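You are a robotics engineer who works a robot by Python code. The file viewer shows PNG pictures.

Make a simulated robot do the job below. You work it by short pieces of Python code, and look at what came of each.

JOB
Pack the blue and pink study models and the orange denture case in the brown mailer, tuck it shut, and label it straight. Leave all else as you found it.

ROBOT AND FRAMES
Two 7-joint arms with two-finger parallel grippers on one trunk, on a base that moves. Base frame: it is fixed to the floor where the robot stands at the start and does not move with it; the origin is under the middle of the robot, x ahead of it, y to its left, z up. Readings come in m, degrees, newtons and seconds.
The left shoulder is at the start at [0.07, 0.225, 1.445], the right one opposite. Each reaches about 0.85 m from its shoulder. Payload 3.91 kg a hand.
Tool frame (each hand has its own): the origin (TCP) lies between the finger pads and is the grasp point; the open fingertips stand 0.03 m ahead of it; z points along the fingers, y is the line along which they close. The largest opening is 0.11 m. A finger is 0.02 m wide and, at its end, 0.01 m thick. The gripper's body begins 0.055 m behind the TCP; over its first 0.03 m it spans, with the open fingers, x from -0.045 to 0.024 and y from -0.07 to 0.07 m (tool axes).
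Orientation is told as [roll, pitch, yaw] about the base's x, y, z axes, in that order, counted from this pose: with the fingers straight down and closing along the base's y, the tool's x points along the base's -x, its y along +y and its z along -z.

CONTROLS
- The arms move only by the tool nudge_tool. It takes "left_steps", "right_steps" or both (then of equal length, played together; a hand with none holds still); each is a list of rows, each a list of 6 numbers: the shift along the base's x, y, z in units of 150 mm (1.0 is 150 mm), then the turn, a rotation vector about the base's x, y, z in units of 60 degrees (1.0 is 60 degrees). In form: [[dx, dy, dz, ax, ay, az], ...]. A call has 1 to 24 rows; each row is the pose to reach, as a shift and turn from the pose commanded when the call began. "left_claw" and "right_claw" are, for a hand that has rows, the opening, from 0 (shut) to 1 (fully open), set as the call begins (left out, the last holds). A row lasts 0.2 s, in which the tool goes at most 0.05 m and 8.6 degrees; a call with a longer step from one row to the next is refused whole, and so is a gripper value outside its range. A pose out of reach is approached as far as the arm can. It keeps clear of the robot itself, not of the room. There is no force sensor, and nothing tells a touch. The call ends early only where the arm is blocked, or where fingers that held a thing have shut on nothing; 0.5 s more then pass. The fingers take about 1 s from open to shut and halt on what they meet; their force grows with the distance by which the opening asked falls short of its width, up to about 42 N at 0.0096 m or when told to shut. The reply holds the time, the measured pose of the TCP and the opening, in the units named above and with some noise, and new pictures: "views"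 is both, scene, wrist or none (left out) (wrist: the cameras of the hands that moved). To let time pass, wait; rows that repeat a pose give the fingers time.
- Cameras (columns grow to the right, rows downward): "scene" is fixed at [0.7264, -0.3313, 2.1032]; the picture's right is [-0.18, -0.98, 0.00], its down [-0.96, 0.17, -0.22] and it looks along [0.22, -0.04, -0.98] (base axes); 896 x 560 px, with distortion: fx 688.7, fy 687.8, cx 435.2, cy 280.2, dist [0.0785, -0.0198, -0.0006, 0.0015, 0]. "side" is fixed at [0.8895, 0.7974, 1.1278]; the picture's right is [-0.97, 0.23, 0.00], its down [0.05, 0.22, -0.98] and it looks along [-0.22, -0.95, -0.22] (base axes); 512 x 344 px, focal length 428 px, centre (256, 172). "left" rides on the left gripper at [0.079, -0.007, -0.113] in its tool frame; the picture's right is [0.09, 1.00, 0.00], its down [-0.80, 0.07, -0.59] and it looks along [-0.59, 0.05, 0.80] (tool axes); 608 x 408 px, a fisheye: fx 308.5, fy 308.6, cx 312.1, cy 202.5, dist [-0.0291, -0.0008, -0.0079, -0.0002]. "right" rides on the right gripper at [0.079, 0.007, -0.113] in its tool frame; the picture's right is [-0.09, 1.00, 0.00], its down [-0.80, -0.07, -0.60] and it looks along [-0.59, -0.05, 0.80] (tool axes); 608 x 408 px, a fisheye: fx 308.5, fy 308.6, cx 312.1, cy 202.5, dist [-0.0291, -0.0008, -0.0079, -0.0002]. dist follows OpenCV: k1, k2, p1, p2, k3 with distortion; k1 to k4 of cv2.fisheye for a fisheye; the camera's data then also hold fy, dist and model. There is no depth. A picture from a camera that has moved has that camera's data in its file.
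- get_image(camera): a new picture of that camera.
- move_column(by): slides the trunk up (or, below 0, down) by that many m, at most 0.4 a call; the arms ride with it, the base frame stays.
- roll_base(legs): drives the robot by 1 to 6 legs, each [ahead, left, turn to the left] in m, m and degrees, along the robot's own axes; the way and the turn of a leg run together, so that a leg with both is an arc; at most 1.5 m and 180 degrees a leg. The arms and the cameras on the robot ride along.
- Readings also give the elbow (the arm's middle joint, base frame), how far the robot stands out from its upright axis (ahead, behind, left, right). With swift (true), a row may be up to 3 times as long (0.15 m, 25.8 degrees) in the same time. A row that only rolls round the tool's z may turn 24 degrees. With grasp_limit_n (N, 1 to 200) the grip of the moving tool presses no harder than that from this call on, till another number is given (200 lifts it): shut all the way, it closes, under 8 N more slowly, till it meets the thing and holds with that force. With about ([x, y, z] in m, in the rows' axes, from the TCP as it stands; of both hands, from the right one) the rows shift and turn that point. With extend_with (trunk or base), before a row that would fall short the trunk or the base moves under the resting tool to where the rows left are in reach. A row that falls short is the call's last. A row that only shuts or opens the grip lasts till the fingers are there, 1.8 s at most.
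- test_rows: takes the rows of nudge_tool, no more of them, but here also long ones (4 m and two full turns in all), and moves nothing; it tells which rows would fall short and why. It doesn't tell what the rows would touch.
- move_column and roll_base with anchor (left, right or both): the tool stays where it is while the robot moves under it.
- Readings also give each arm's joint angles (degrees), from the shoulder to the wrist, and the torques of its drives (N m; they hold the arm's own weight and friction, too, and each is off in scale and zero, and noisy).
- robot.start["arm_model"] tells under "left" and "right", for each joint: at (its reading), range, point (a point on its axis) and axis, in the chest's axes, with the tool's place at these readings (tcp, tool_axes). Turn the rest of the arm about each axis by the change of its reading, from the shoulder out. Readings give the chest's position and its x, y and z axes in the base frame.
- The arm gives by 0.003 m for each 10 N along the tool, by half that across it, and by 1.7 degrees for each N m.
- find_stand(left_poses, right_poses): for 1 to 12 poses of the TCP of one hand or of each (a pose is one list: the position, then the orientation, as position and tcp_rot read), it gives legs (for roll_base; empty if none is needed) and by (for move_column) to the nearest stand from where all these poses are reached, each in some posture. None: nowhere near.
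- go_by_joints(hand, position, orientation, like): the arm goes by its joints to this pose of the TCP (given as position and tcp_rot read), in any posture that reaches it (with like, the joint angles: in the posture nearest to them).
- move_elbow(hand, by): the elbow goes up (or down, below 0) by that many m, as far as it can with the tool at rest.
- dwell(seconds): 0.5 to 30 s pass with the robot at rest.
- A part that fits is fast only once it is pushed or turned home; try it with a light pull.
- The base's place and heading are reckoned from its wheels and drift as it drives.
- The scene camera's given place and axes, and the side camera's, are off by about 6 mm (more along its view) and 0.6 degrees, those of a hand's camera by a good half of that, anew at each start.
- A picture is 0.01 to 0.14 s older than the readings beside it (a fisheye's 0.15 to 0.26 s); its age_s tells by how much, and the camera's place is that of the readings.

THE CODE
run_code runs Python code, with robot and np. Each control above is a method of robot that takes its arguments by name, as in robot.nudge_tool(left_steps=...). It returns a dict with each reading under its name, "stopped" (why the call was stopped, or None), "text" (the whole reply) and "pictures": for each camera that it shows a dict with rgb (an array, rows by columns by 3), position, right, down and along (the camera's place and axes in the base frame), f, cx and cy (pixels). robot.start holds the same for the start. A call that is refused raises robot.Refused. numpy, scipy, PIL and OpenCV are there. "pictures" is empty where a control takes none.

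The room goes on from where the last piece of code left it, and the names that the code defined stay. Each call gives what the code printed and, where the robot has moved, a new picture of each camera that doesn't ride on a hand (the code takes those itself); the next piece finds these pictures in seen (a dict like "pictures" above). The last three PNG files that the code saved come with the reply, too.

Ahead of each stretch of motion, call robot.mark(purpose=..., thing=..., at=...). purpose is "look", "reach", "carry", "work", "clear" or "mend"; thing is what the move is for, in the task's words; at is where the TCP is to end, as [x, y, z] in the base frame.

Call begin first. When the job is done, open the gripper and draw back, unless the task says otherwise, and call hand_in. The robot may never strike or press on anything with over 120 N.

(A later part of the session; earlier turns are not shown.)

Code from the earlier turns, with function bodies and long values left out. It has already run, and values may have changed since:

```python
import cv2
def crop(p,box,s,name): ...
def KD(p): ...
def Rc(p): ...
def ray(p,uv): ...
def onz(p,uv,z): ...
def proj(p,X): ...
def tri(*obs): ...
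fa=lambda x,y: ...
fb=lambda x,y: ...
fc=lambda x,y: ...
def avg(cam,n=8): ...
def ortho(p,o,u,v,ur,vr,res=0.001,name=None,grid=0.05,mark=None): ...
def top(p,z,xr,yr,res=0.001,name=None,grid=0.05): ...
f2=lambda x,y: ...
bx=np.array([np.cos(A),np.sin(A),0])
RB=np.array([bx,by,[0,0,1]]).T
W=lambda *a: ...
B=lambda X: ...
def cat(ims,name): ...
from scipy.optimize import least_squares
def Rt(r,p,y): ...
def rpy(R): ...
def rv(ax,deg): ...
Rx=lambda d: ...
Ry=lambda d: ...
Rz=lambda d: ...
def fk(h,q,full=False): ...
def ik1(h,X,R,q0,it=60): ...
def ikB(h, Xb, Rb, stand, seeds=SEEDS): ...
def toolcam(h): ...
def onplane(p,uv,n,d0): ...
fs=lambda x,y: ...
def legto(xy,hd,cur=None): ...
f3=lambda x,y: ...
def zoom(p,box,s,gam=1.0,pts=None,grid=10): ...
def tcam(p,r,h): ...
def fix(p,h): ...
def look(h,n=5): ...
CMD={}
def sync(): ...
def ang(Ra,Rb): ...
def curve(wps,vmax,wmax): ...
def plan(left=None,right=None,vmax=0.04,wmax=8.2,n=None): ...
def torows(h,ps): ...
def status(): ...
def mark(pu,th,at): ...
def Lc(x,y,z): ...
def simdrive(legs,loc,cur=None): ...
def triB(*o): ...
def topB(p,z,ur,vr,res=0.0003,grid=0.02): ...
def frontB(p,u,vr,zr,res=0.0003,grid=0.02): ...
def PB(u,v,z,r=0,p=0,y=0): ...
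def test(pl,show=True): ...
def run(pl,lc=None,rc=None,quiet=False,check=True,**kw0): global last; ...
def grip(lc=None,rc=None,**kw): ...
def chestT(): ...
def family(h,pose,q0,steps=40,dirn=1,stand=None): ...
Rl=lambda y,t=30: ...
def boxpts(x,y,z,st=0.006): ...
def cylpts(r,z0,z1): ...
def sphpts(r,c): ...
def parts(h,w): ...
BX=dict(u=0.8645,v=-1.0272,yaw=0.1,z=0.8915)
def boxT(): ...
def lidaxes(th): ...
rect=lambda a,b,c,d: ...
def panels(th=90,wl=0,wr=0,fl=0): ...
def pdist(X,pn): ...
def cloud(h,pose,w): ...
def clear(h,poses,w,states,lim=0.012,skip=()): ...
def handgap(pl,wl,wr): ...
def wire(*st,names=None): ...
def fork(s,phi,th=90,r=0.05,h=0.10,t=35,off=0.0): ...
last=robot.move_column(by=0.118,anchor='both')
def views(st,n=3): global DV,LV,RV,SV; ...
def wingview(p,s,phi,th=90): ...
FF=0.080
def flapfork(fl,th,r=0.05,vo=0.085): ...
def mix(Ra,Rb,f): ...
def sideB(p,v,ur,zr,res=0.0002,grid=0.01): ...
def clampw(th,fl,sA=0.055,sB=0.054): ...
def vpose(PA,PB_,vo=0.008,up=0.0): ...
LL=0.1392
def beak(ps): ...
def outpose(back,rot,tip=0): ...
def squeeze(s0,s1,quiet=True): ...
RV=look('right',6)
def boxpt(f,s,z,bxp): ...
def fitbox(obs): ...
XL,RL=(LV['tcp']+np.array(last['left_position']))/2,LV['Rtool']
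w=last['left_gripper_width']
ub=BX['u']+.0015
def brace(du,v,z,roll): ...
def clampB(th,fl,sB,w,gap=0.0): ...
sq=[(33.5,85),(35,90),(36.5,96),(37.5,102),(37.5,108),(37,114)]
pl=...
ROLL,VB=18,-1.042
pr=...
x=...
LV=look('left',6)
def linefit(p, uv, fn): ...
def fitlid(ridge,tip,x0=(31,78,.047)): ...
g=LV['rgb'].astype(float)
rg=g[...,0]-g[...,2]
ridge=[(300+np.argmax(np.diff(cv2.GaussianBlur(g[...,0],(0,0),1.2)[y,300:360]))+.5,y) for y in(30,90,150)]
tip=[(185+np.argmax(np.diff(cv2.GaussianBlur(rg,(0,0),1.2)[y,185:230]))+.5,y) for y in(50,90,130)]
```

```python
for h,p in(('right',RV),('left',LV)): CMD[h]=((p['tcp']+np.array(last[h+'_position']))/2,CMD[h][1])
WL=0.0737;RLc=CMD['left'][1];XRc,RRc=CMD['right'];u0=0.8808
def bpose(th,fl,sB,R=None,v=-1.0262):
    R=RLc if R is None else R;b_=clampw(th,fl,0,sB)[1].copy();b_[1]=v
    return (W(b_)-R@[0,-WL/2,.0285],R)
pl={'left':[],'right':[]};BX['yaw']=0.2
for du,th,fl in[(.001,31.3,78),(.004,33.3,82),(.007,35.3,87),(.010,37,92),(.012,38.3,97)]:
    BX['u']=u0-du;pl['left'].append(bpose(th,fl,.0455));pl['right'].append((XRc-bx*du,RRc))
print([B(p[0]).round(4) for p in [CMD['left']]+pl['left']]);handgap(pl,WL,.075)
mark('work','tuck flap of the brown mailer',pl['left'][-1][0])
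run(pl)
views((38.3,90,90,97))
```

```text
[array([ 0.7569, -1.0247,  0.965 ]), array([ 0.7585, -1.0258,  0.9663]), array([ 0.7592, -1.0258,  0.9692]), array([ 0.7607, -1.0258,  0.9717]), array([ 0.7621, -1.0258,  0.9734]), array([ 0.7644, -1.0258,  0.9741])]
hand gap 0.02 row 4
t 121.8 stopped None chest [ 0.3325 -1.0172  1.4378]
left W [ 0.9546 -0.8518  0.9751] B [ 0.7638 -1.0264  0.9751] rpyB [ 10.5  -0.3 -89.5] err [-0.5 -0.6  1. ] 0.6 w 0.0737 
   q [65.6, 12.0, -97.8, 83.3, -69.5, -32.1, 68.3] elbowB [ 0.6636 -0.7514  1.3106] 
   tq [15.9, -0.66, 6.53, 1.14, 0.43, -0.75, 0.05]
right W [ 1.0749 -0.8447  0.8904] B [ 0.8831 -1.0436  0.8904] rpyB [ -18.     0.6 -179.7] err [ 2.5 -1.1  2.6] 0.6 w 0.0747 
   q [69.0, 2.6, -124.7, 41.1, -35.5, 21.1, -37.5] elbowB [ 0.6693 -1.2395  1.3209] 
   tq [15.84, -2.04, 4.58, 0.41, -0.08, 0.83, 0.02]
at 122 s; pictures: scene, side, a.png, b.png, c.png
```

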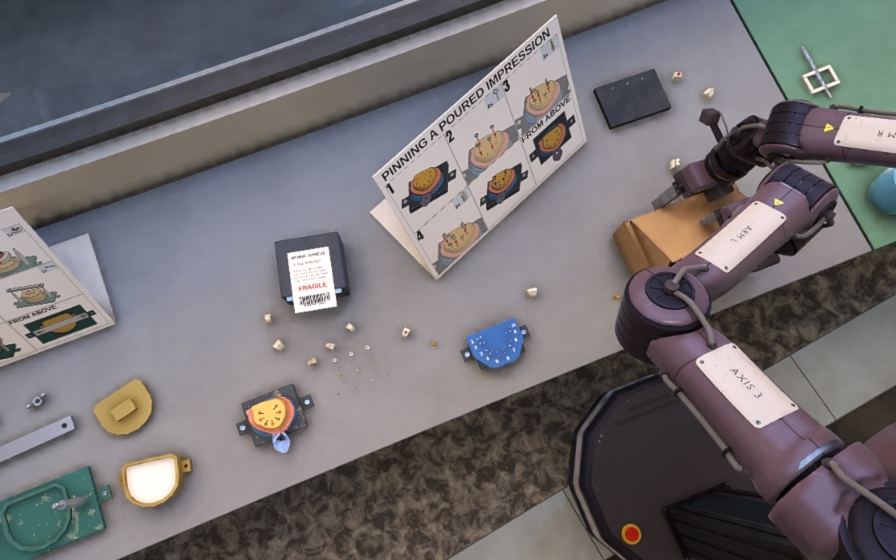

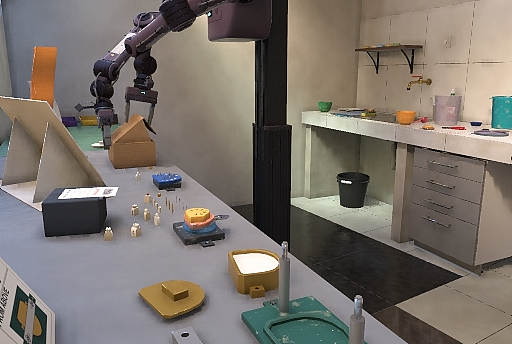

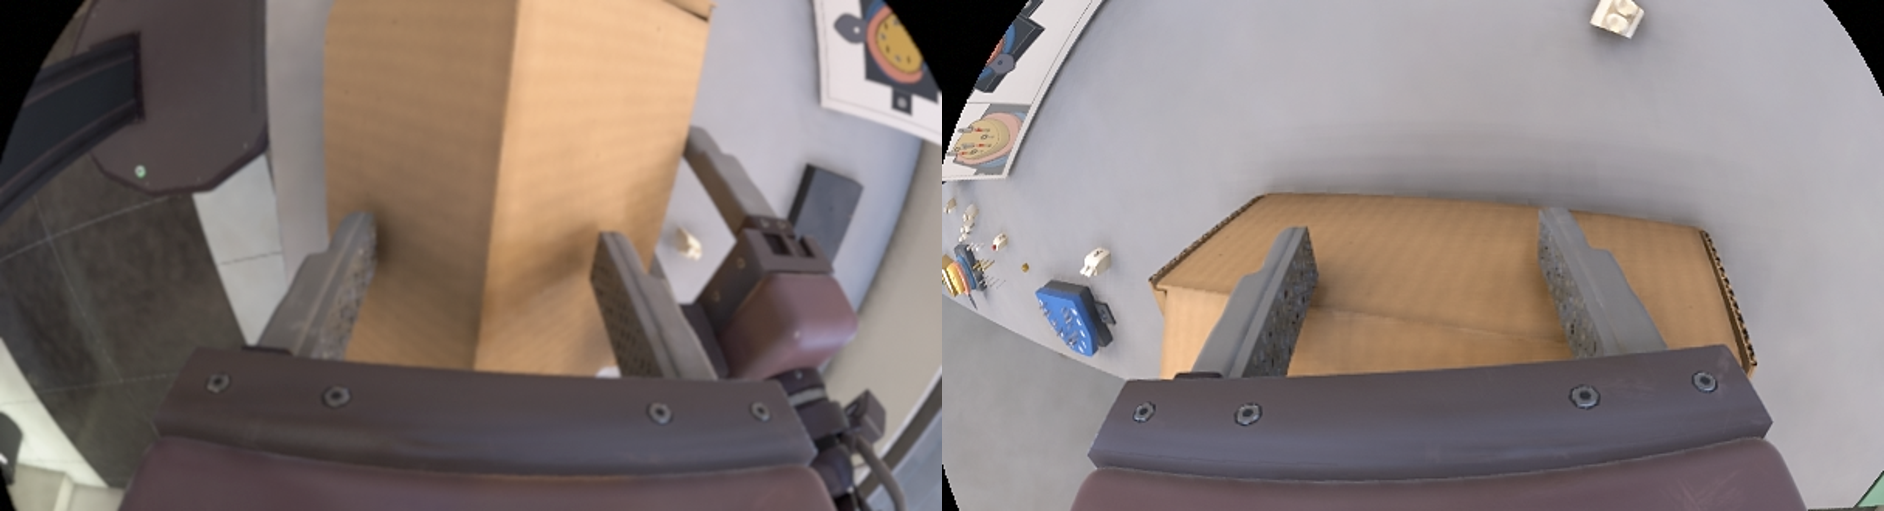

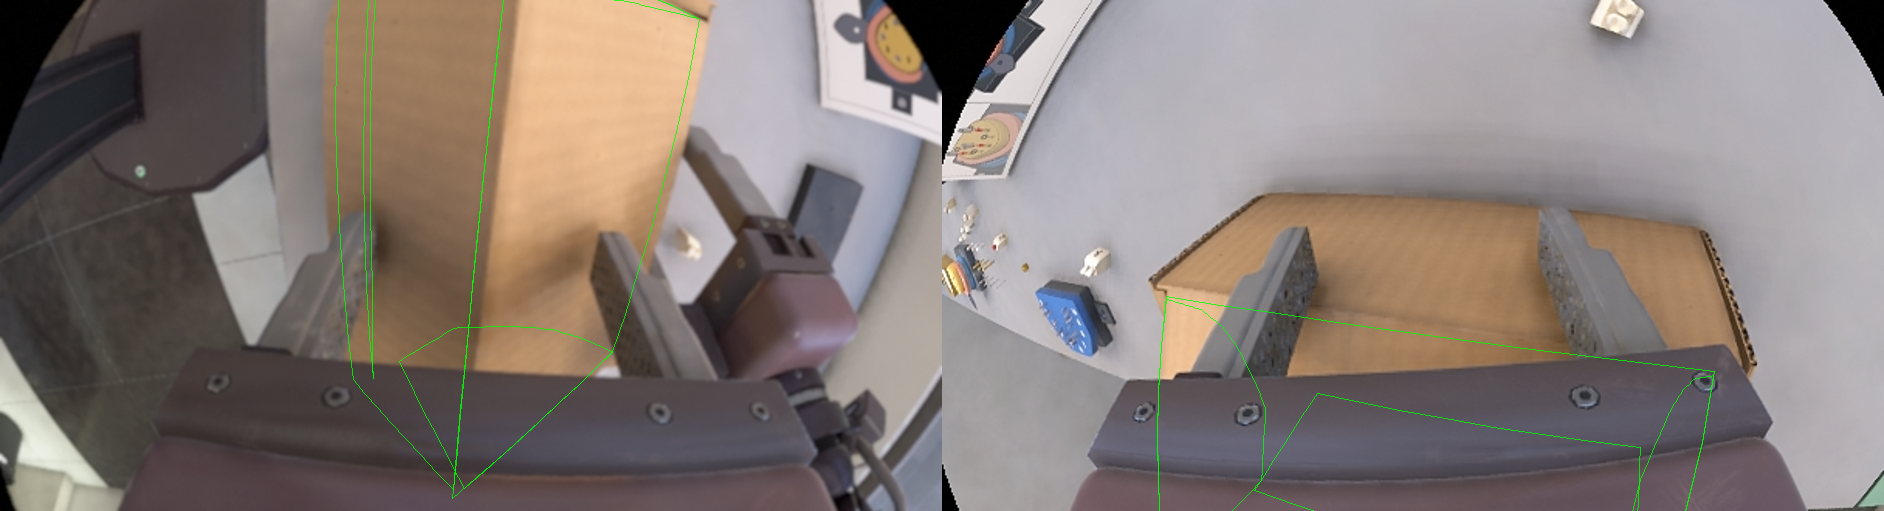

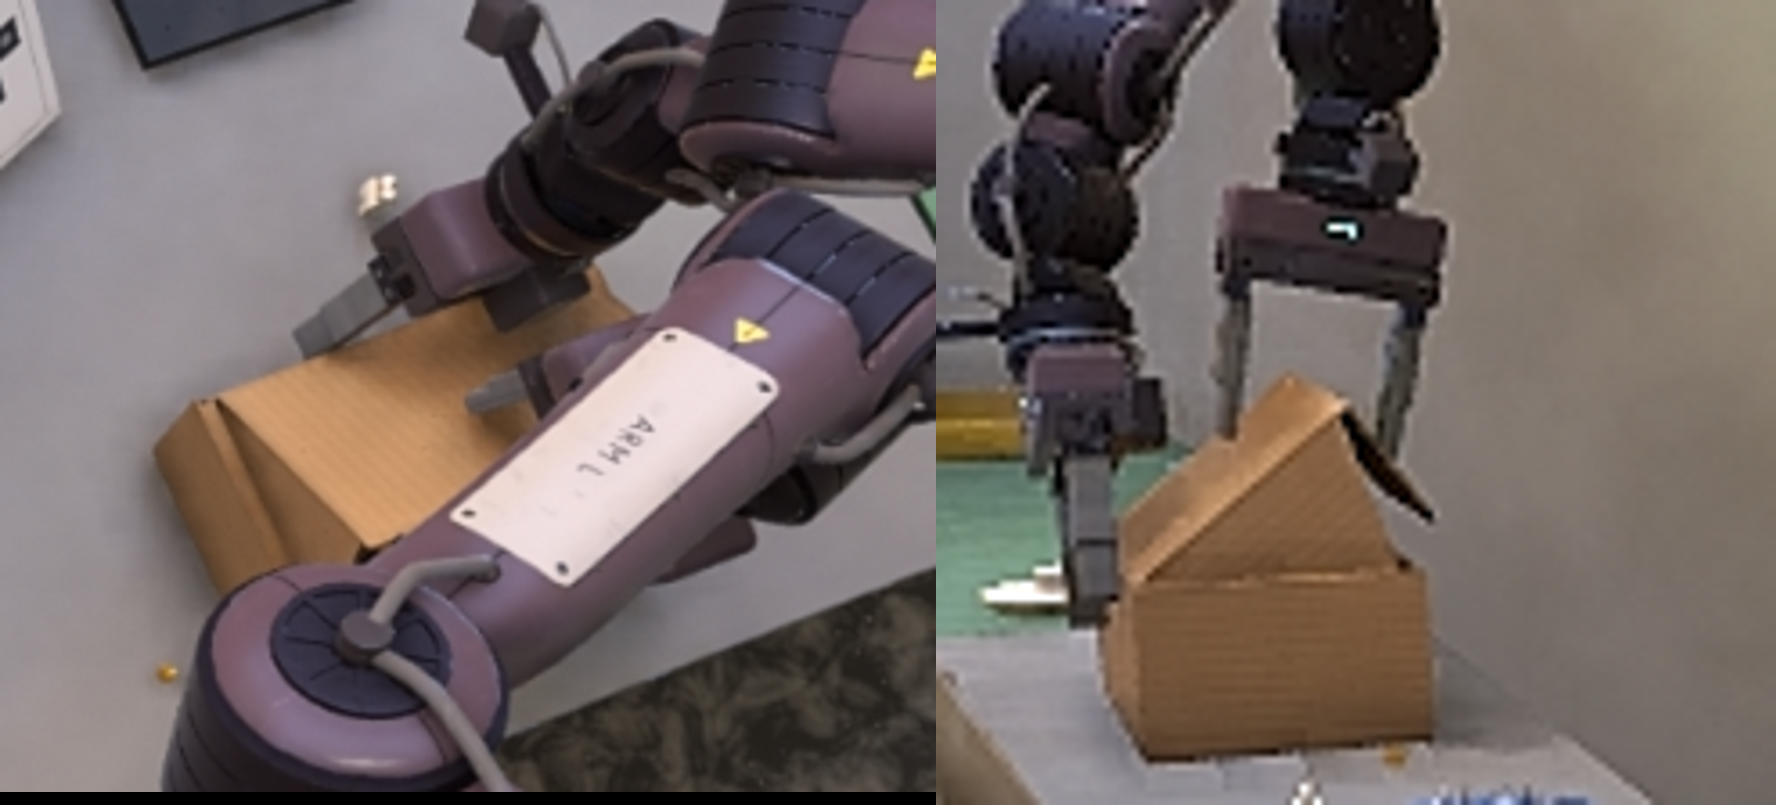

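```python
import inspect
print(BX, WL)
status()
BX['u']=0.872; BX['yaw']=0.0
views((38,90,90,94))
```

```text
{'u': 0.8688, 'v': np.float64(-1.0319127290925316), 'yaw': 0.2, 'z': 0.8912} 0.0737
t 121.8 stopped None chest [ 0.3325 -1.0172  1.4378]
left W [ 0.9546 -0.8518  0.9751] B [ 0.7638 -1.0264  0.9751] rpyB [ 10.5  -0.3 -89.5] err [-0.5 -0.6  1. ] 0.6 w 0.0737 
   q [65.6, 12.0, -97.8, 83.3, -69.5, -32.1, 68.3] elbowB [ 0.6636 -0.7514  1.3106] 
   tq [15.9, -0.66, 6.53, 1.14, 0.43, -0.75, 0.05]
right W [ 1.0749 -0.8447  0.8904] B [ 0.8831 -1.0436  0.8904] rpyB [ -18.     0.6 -179.7] err [ 2.5 -1.1  2.6] 0.6 w 0.0747 
   q [69.0, 2.6, -124.7, 41.1, -35.5, 21.1, -37.5] elbowB [ 0.6693 -1.2395  1.3209] 
   tq [15.84, -2.04, 4.58, 0.41, -0.08, 0.83, 0.02]
at 122 s; pictures: a.png, b.png, c.png
```

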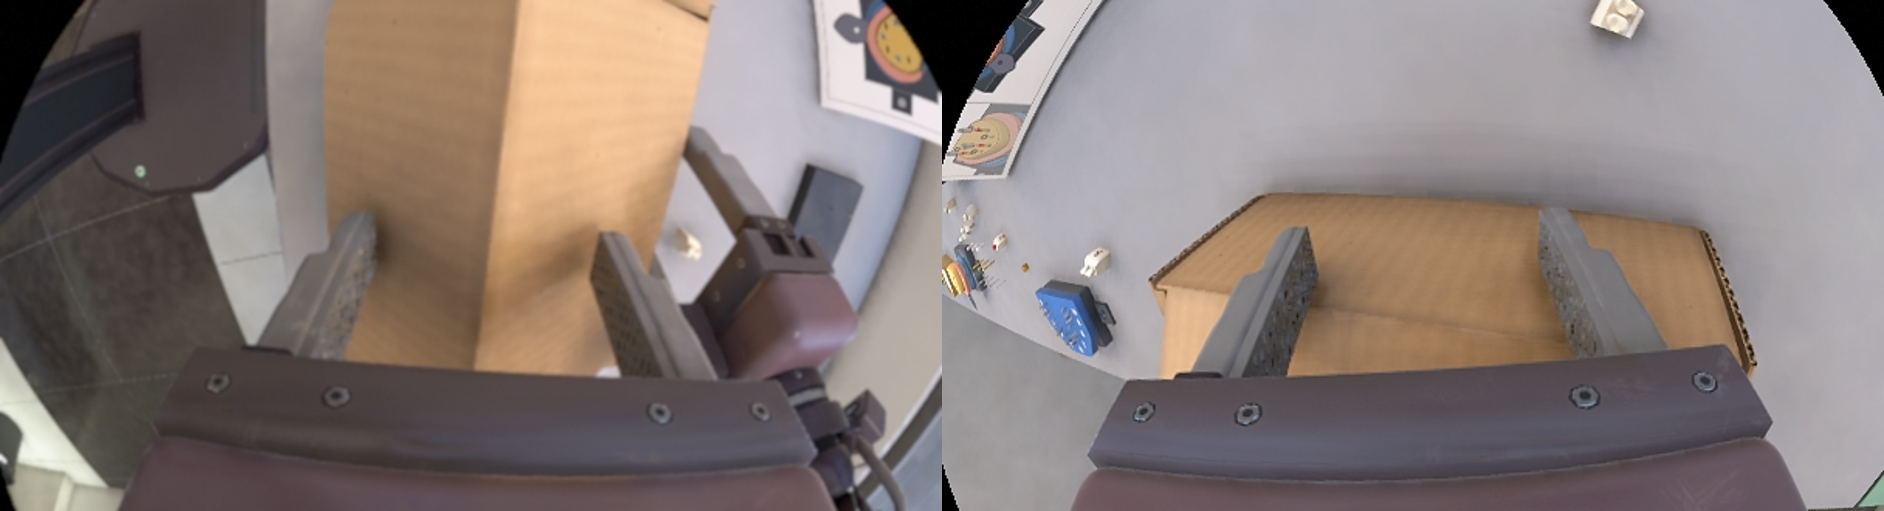

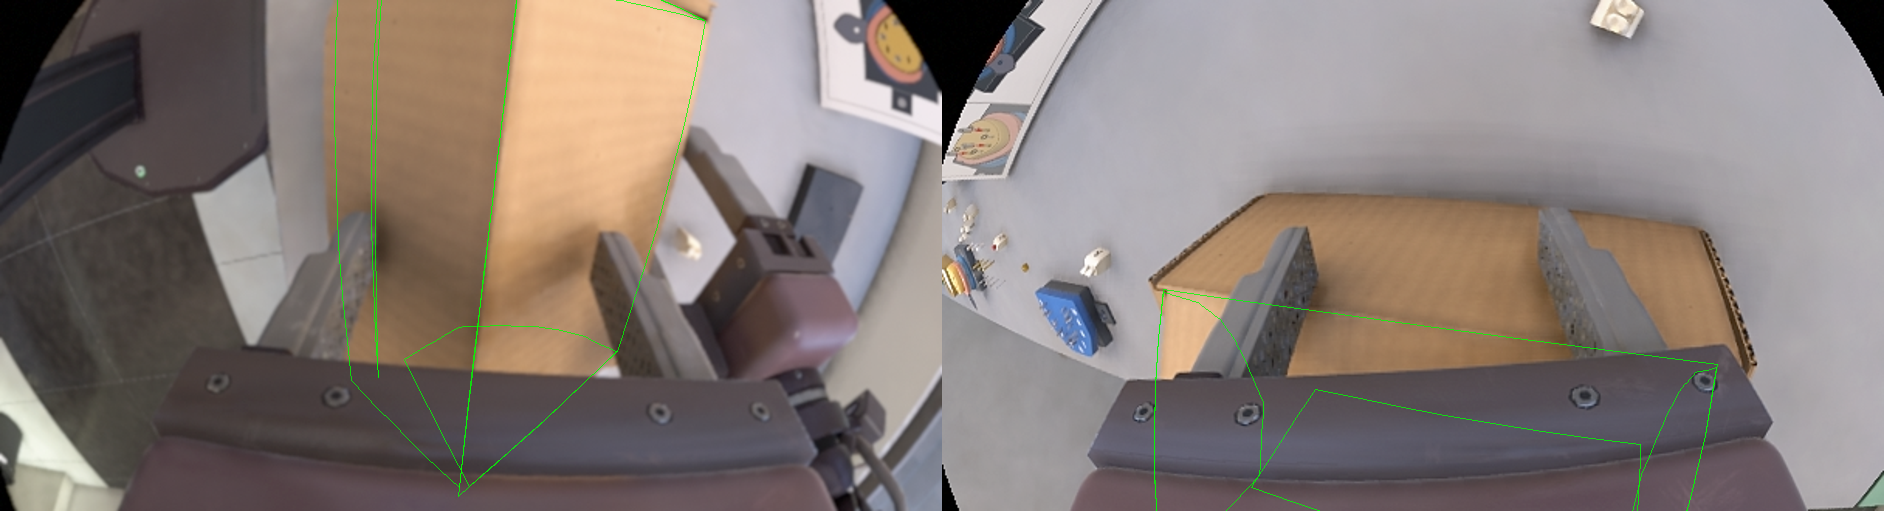

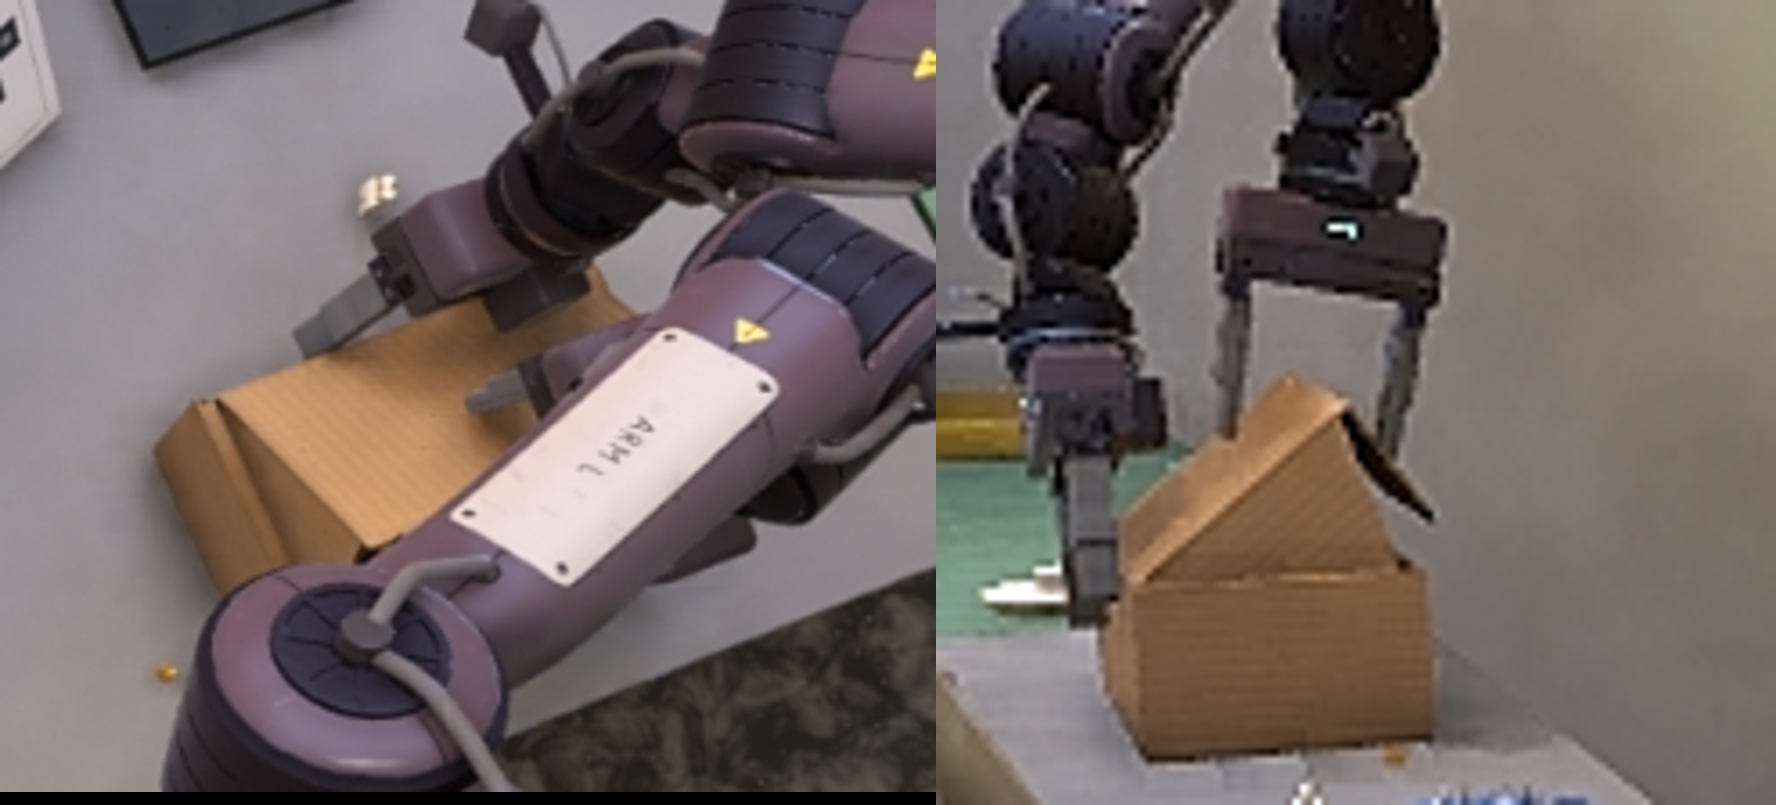

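```python
print(rpy(RB.T@RLc))
for th,fl in [(38,94),(38,92),(37,114),(36,114),(32,110),(28,108),(20,100)]:
    o,a,n,l=lidaxes(th)
    print(th,fl,'ridge',B(o+a*LL).round(4),'tip',clampw(th,fl,0,FF)[1].round(4),'B',clampw(th,fl,0,.046)[1].round(4))
print(B(CMD['left'][0]+CMD['left'][1]@[0,-WL/2,.0285]),B(CMD['left'][0]+CMD['left'][1]@[0,WL/2,.0285]))
```

```text
[ 10.9951  -0.     -89.3   ]
38 94 ridge [ 0.5392 -1.1641  0.9769] tip [ 0.7154 -1.0319  0.9112] B [ 0.7344 -1.0319  0.9394]
38 92 ridge [ 0.5392 -1.1641  0.9769] tip [ 0.7132 -1.0319  0.9129] B [ 0.7331 -1.0319  0.9404]
37 114 ridge [ 0.5378 -1.1638  0.975 ] tip [ 0.7404 -1.0319  0.8969] B [ 0.748  -1.0319  0.9301]
36 114 ridge [ 0.5364 -1.1635  0.973 ] tip [ 0.7403 -1.0319  0.8946] B [ 0.7474 -1.0319  0.9279]
32 110 ridge [ 0.5311 -1.1624  0.965 ] tip [ 0.7349 -1.0319  0.8866] B [ 0.742  -1.0319  0.9198]
28 108 ridge [ 0.5263 -1.1615  0.9566] tip [ 0.7328 -1.0319  0.8775] B [ 0.7387 -1.0319  0.911 ]
20 100 ridge [ 0.5186 -1.1599  0.9388] tip [ 0.725  -1.0319  0.8597] B [ 0.7309 -1.0319  0.8932]
[ 0.7337 -1.0262  0.9391] [ 0.806  -1.0253  0.9532]
at 122 s; pictures: none, as the robot has not moved
```

```python
def Rl(r): return RB@Rt(r,0,-89.5)
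def bp(th,fl,r,w,sB=.046,v=-1.0262):
    b_=clampw(th,fl,0,sB)[1].copy();b_[1]=v;R=Rl(r)
    return (W(b_)-R@[0,-w/2,.0285],R)
W2=0.061
p1=bp(38.5,105,14,W2);p2=bp(37.5,114,18,W2)
pl=plan(left=[p1,p2],n=4)
for p in pl['left']: print(B(p[0]).round(4),'Btip',B(p[0]+p[1]@[0,-W2/2,.0285]).round(4),'A',B(p[0]+p[1]@[0,W2/2,.0285]).round(4))
handgap(pl,W2,.075);clear('left',[p2],W2,(37.5,90,90,114));test(pl)
```

```text
[ 0.7645 -1.0259  0.9728] Btip [ 0.7407 -1.0261  0.9386] A [ 0.8004 -1.0255  0.9514]
[ 0.7653 -1.026   0.9705] Btip [ 0.7429 -1.0262  0.9353] A [ 0.8019 -1.0257  0.9506]
[ 0.7672 -1.0261  0.9685] Btip [ 0.7462 -1.0262  0.9324] A [ 0.8046 -1.0257  0.9501]
[ 0.7686 -1.026   0.9677] Btip [ 0.7484 -1.0262  0.9311] A [ 0.8064 -1.0257  0.95  ]
hand gap 0.02 row 3
left near: {('f+', 'lid'): (0.005, 0), ('f-', 'flap'): (0.0006, 0)}
4 rows: every row is in reach
at 122 s; pictures: scene, side
```

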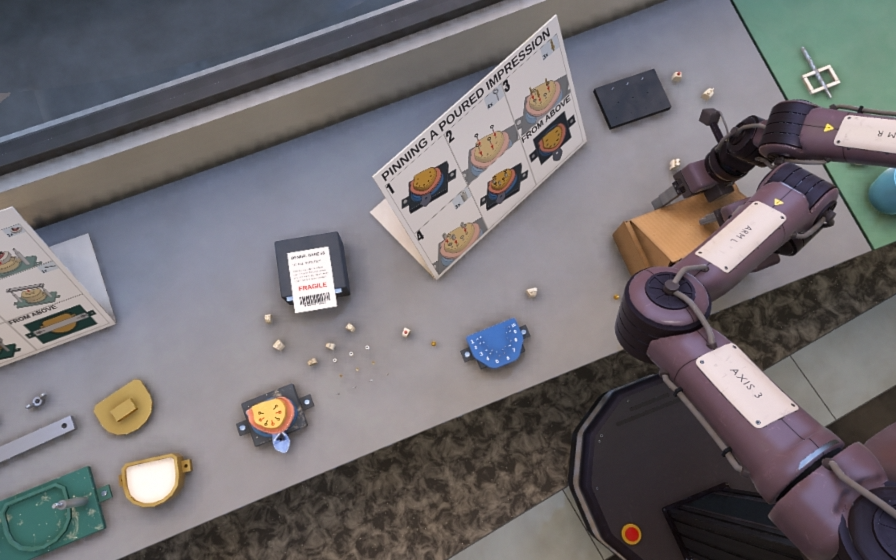

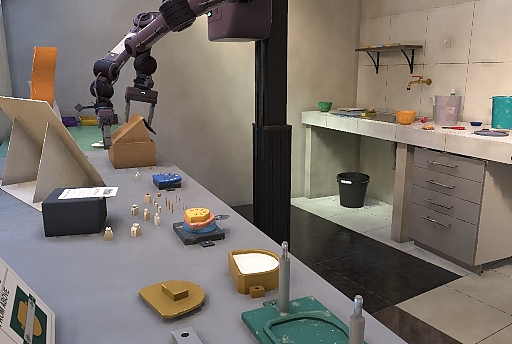

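```python
mark('work','brown mailer: tuck flap',p2[0])
run(pl,lc=W2)
WL=W2
views((37.5,90,90,114))
```

```text
t 122.9 stopped None chest [ 0.3322 -1.0173  1.4378]
left W [ 0.9586 -0.8508  0.9682] B [ 0.7679 -1.0262  0.9682] rpyB [ 17.8  -0.1 -89.6] err [-0.6 -0.3  0.5] 0.2 w 0.0612 
   q [65.1, 12.6, -100.8, 86.0, -64.5, -40.1, 68.7] elbowB [ 0.6621 -0.7429  1.3095] 
   tq [15.39, 0.77, 6.11, 1.16, 0.27, -0.89, -0.02]
right W [ 1.0748 -0.8447  0.8904] B [ 0.883  -1.0436  0.8904] rpyB [ -18.     0.6 -179.7] err [ 2.4 -1.1  2.6] 0.6 w 0.0747 
   q [69.0, 2.6, -124.7, 41.0, -35.5, 21.1, -37.5] elbowB [ 0.6693 -1.2395  1.3209] 
   tq [15.81, -2.56, 4.22, 0.04, -0.18, 0.94, 0.04]
at 123 s; pictures: scene, side, a.png, b.png, c.png
```

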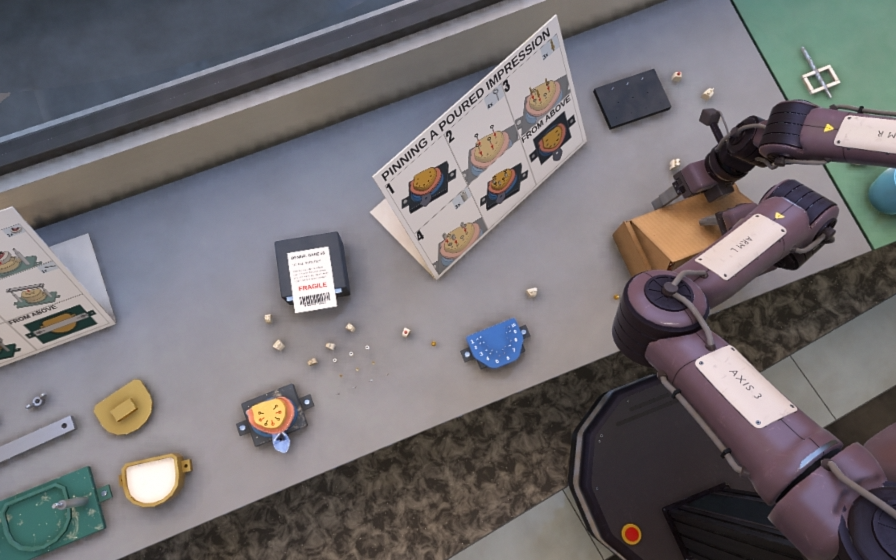

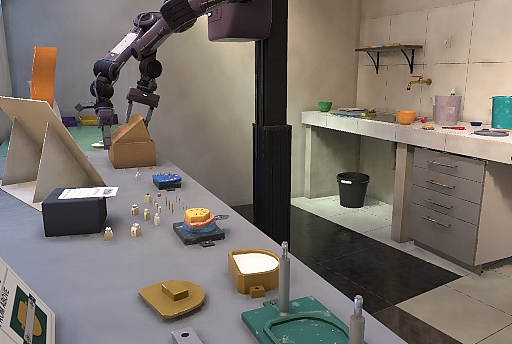

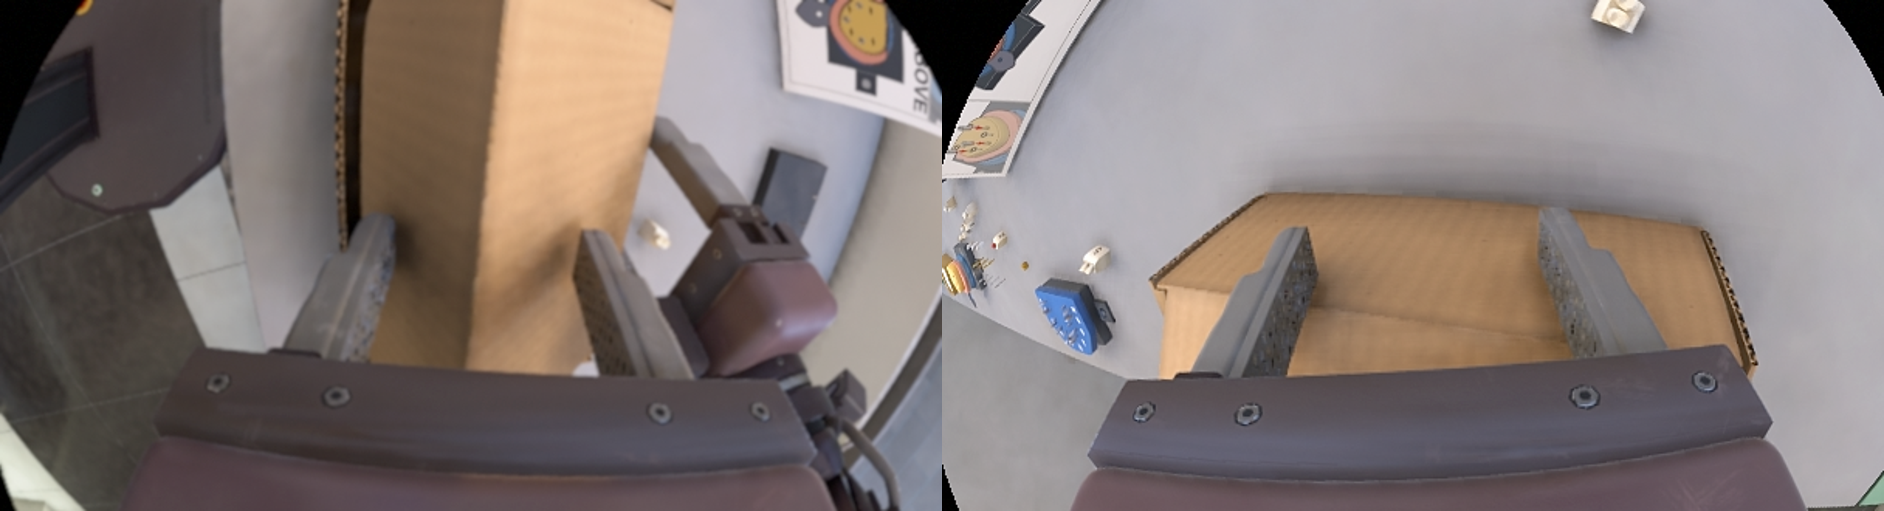

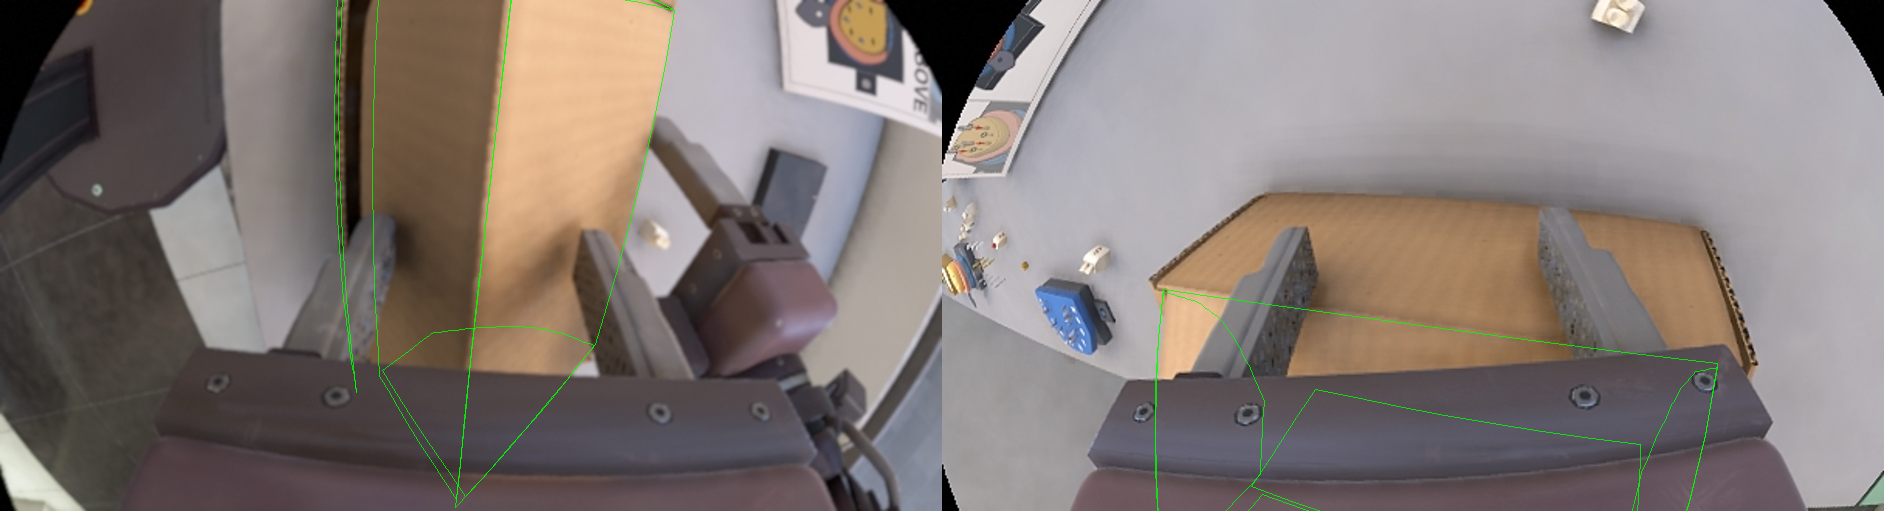

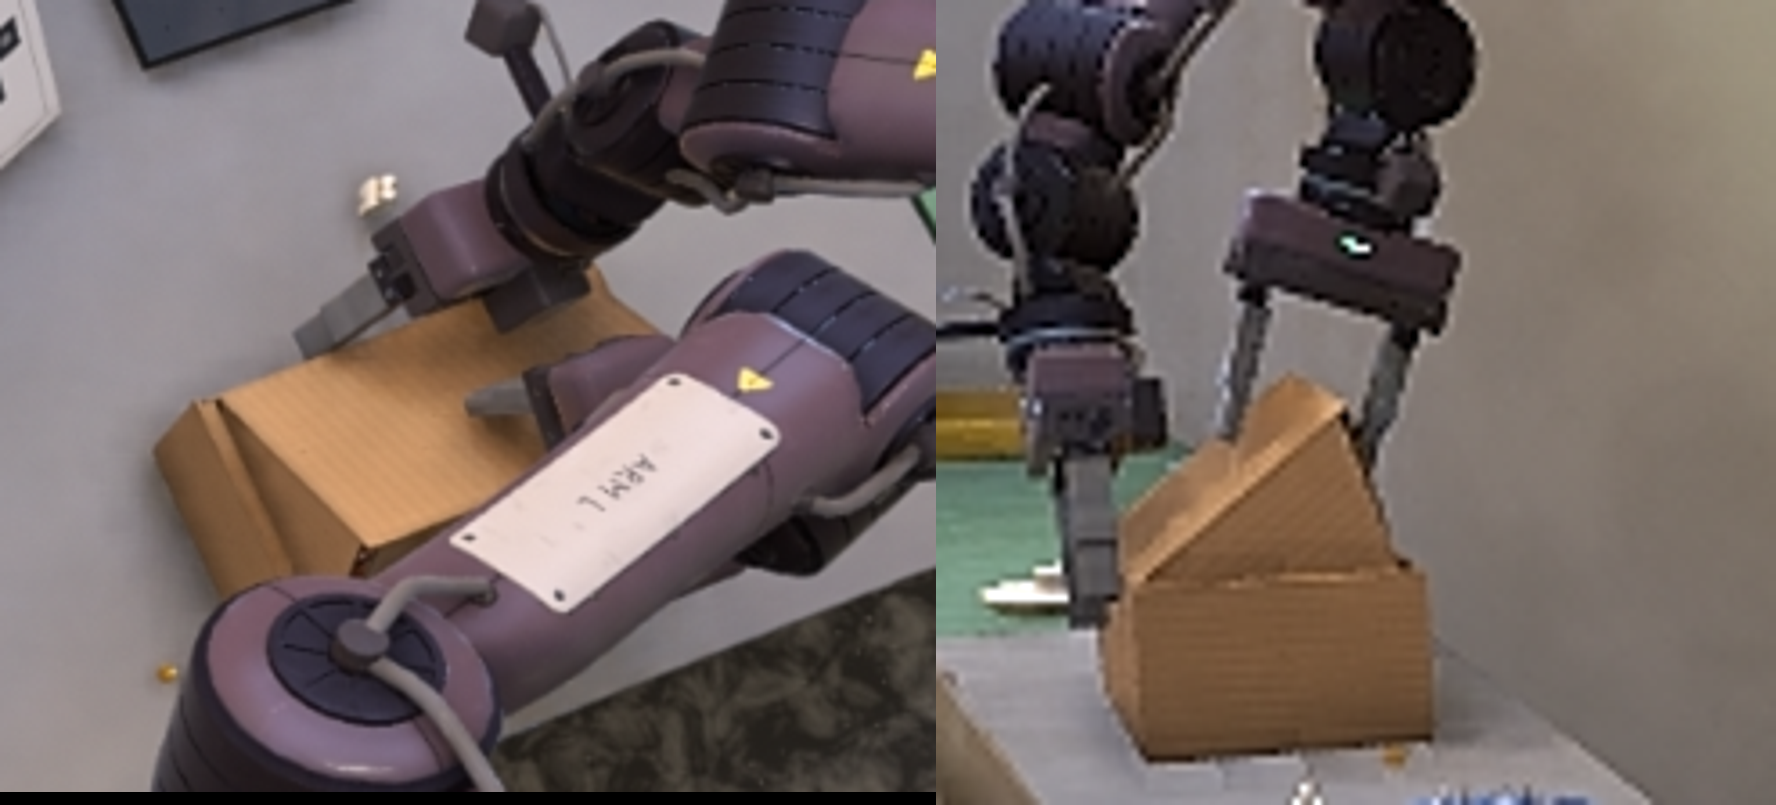

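```python
s=1.55
x=fitlid([(503/s,20/s),(489/s,160/s),(473/s,340/s)],[(364/s,40/s),(360/s,120/s),(361/s,200/s)],x0=(37,110,.046))
print('tip',clampw(x[0],x[1],0,FF)[1])
for uv in [(349,20),(345,100),(346,200)]: print('rim inner',B(onz(LV,(uv[0]/s,uv[1]/s),.890)))
for uv in [(339,20),(335,100),(337,200)]: print('rim outer',B(onz(LV,(uv[0]/s,uv[1]/s),.890)))
for uv in [(671,30),(655,110),(628,225)]: print('hinge',B(onz(LV,(uv[0]/s,uv[1]/s),.892)))
cat([zoom(LV,(180,0,460,260),4,grid=0,gam=.8)],'a.png')
```

```text
[ 37.1245 112.7673   0.0447] [ 0.5  0.2 -0.7 -0.3  0.3  0.1 -0.3  0.1] B tip [ 0.7478 -1.0273  0.9318]
tip [ 0.7387 -1.0319  0.8977]
rim inner [ 0.7337 -0.9573  0.89  ]
rim inner [ 0.7331 -0.9886  0.89  ]
rim inner [ 0.733  -1.0303  0.89  ]
rim outer [ 0.7301 -0.9571  0.89  ]
rim outer [ 0.7293 -0.9883  0.89  ]
rim outer [ 0.7293 -1.03    0.89  ]
hinge [ 0.8715 -0.9454  0.892 ]
hinge [ 0.8711 -0.9861  0.892 ]
hinge [ 0.8712 -1.0481  0.892 ]
at 123 s; pictures: a.png
```

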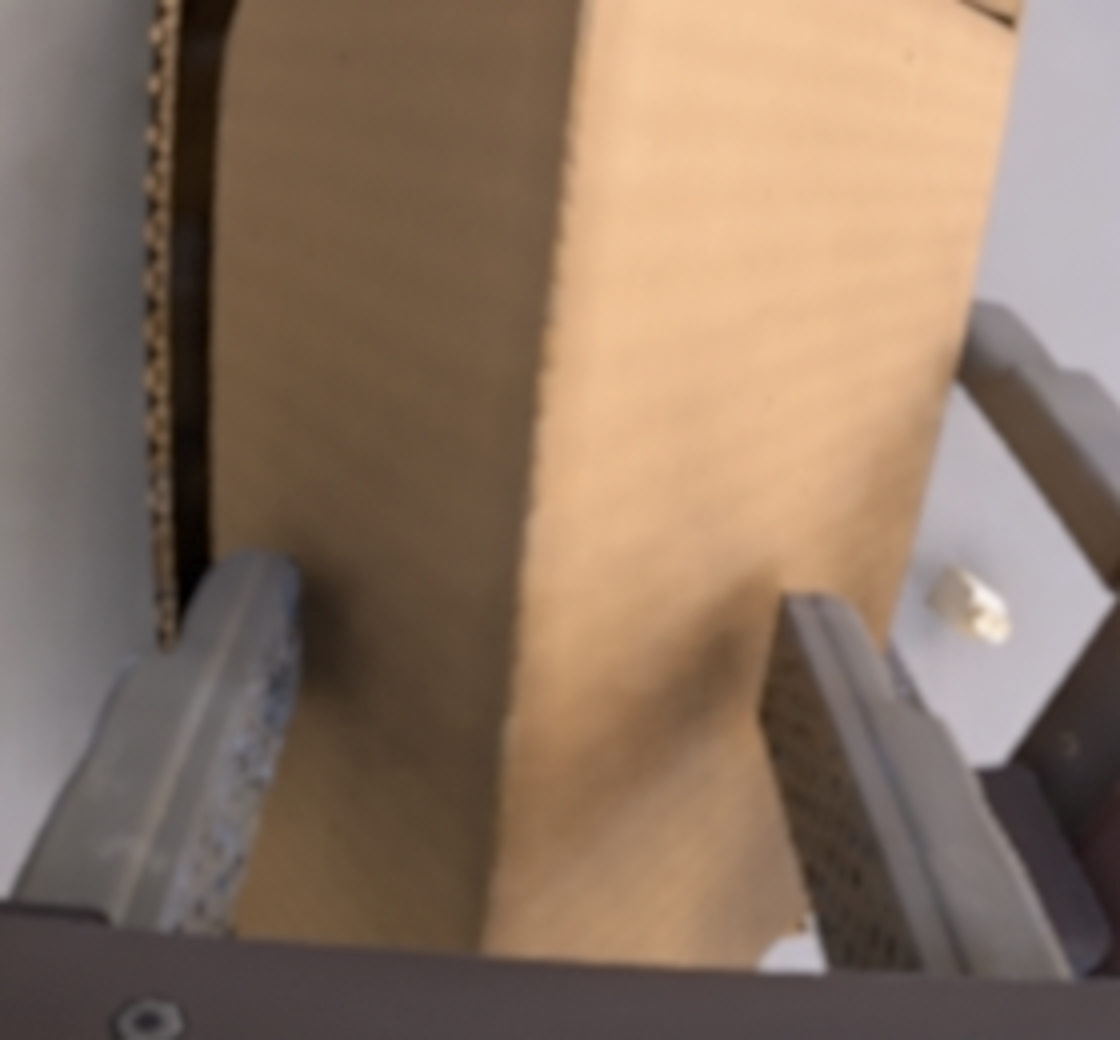

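```python
p1=bp(33,114,20.5,W2);p2=bp(28,111,22.5,W2)
pl=plan(left=[p1,p2],n=4)
for p in pl['left']: print(B(p[0]).round(4),'Btip',B(p[0]+p[1]@[0,-W2/2,.0285]).round(4),'A',B(p[0]+p[1]@[0,W2/2,.0285]).round(4))
handgap(pl,W2,.075);clear('left',[p2],W2,(28,90,90,111),lim=.02)
mark('work','brown mailer: tuck flap',p2[0])
run(pl)
views((28,90,90,110))
```

```text
[ 0.7673 -1.026   0.9649] Btip [ 0.7476 -1.0262  0.9281] A [ 0.8054 -1.0257  0.9478]
[ 0.7643 -1.026   0.9589] Btip [ 0.7457 -1.0262  0.9215] A [ 0.8028 -1.0257  0.9428]
[ 0.7604 -1.026   0.952 ] Btip [ 0.7427 -1.0262  0.9141] A [ 0.7993 -1.0257  0.9369]
[ 0.7583 -1.026   0.9485] Btip [ 0.7411 -1.0262  0.9105] A [ 0.7974 -1.0257  0.9339]
hand gap 0.021 row 0
left near: {('f+', 'lid'): (0.0009, 0), ('f-', 'flap'): (0.0006, 0), ('f-', 'front'): (0.0147, 0)}
t 124.1 stopped None chest [ 0.3321 -1.0171  1.4378]
left W [ 0.9503 -0.853   0.9505] B [ 0.7594 -1.0267  0.9505] rpyB [ 22.8   0.1 -89.6] err [ 1.1 -0.4  2. ] 0.3 w 0.0612 
   q [63.3, 12.4, -104.7, 87.1, -58.7, -46.9, 68.0] elbowB [ 0.6578 -0.7475  1.3005] 
   tq [12.58, -0.78, 5.46, 2.16, 0.58, -0.17, 0.03]
right W [ 1.0732 -0.8439  0.8895] B [ 0.8816 -1.0425  0.8895] rpyB [ -18.1    0.3 -179.8] err [ 0.8 -0.3  1.7] 0.4 w 0.0747 
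   q [69.0, 2.6, -124.7, 41.0, -35.5, 21.2, -37.5] elbowB [ 0.6693 -1.2395  1.3209] 
   tq [16.72, -2.15, 4.48, -0.26, 0.01, 0.84, -0.03]
at 124 s; pictures: scene, side, a.png, b.png, c.png
```

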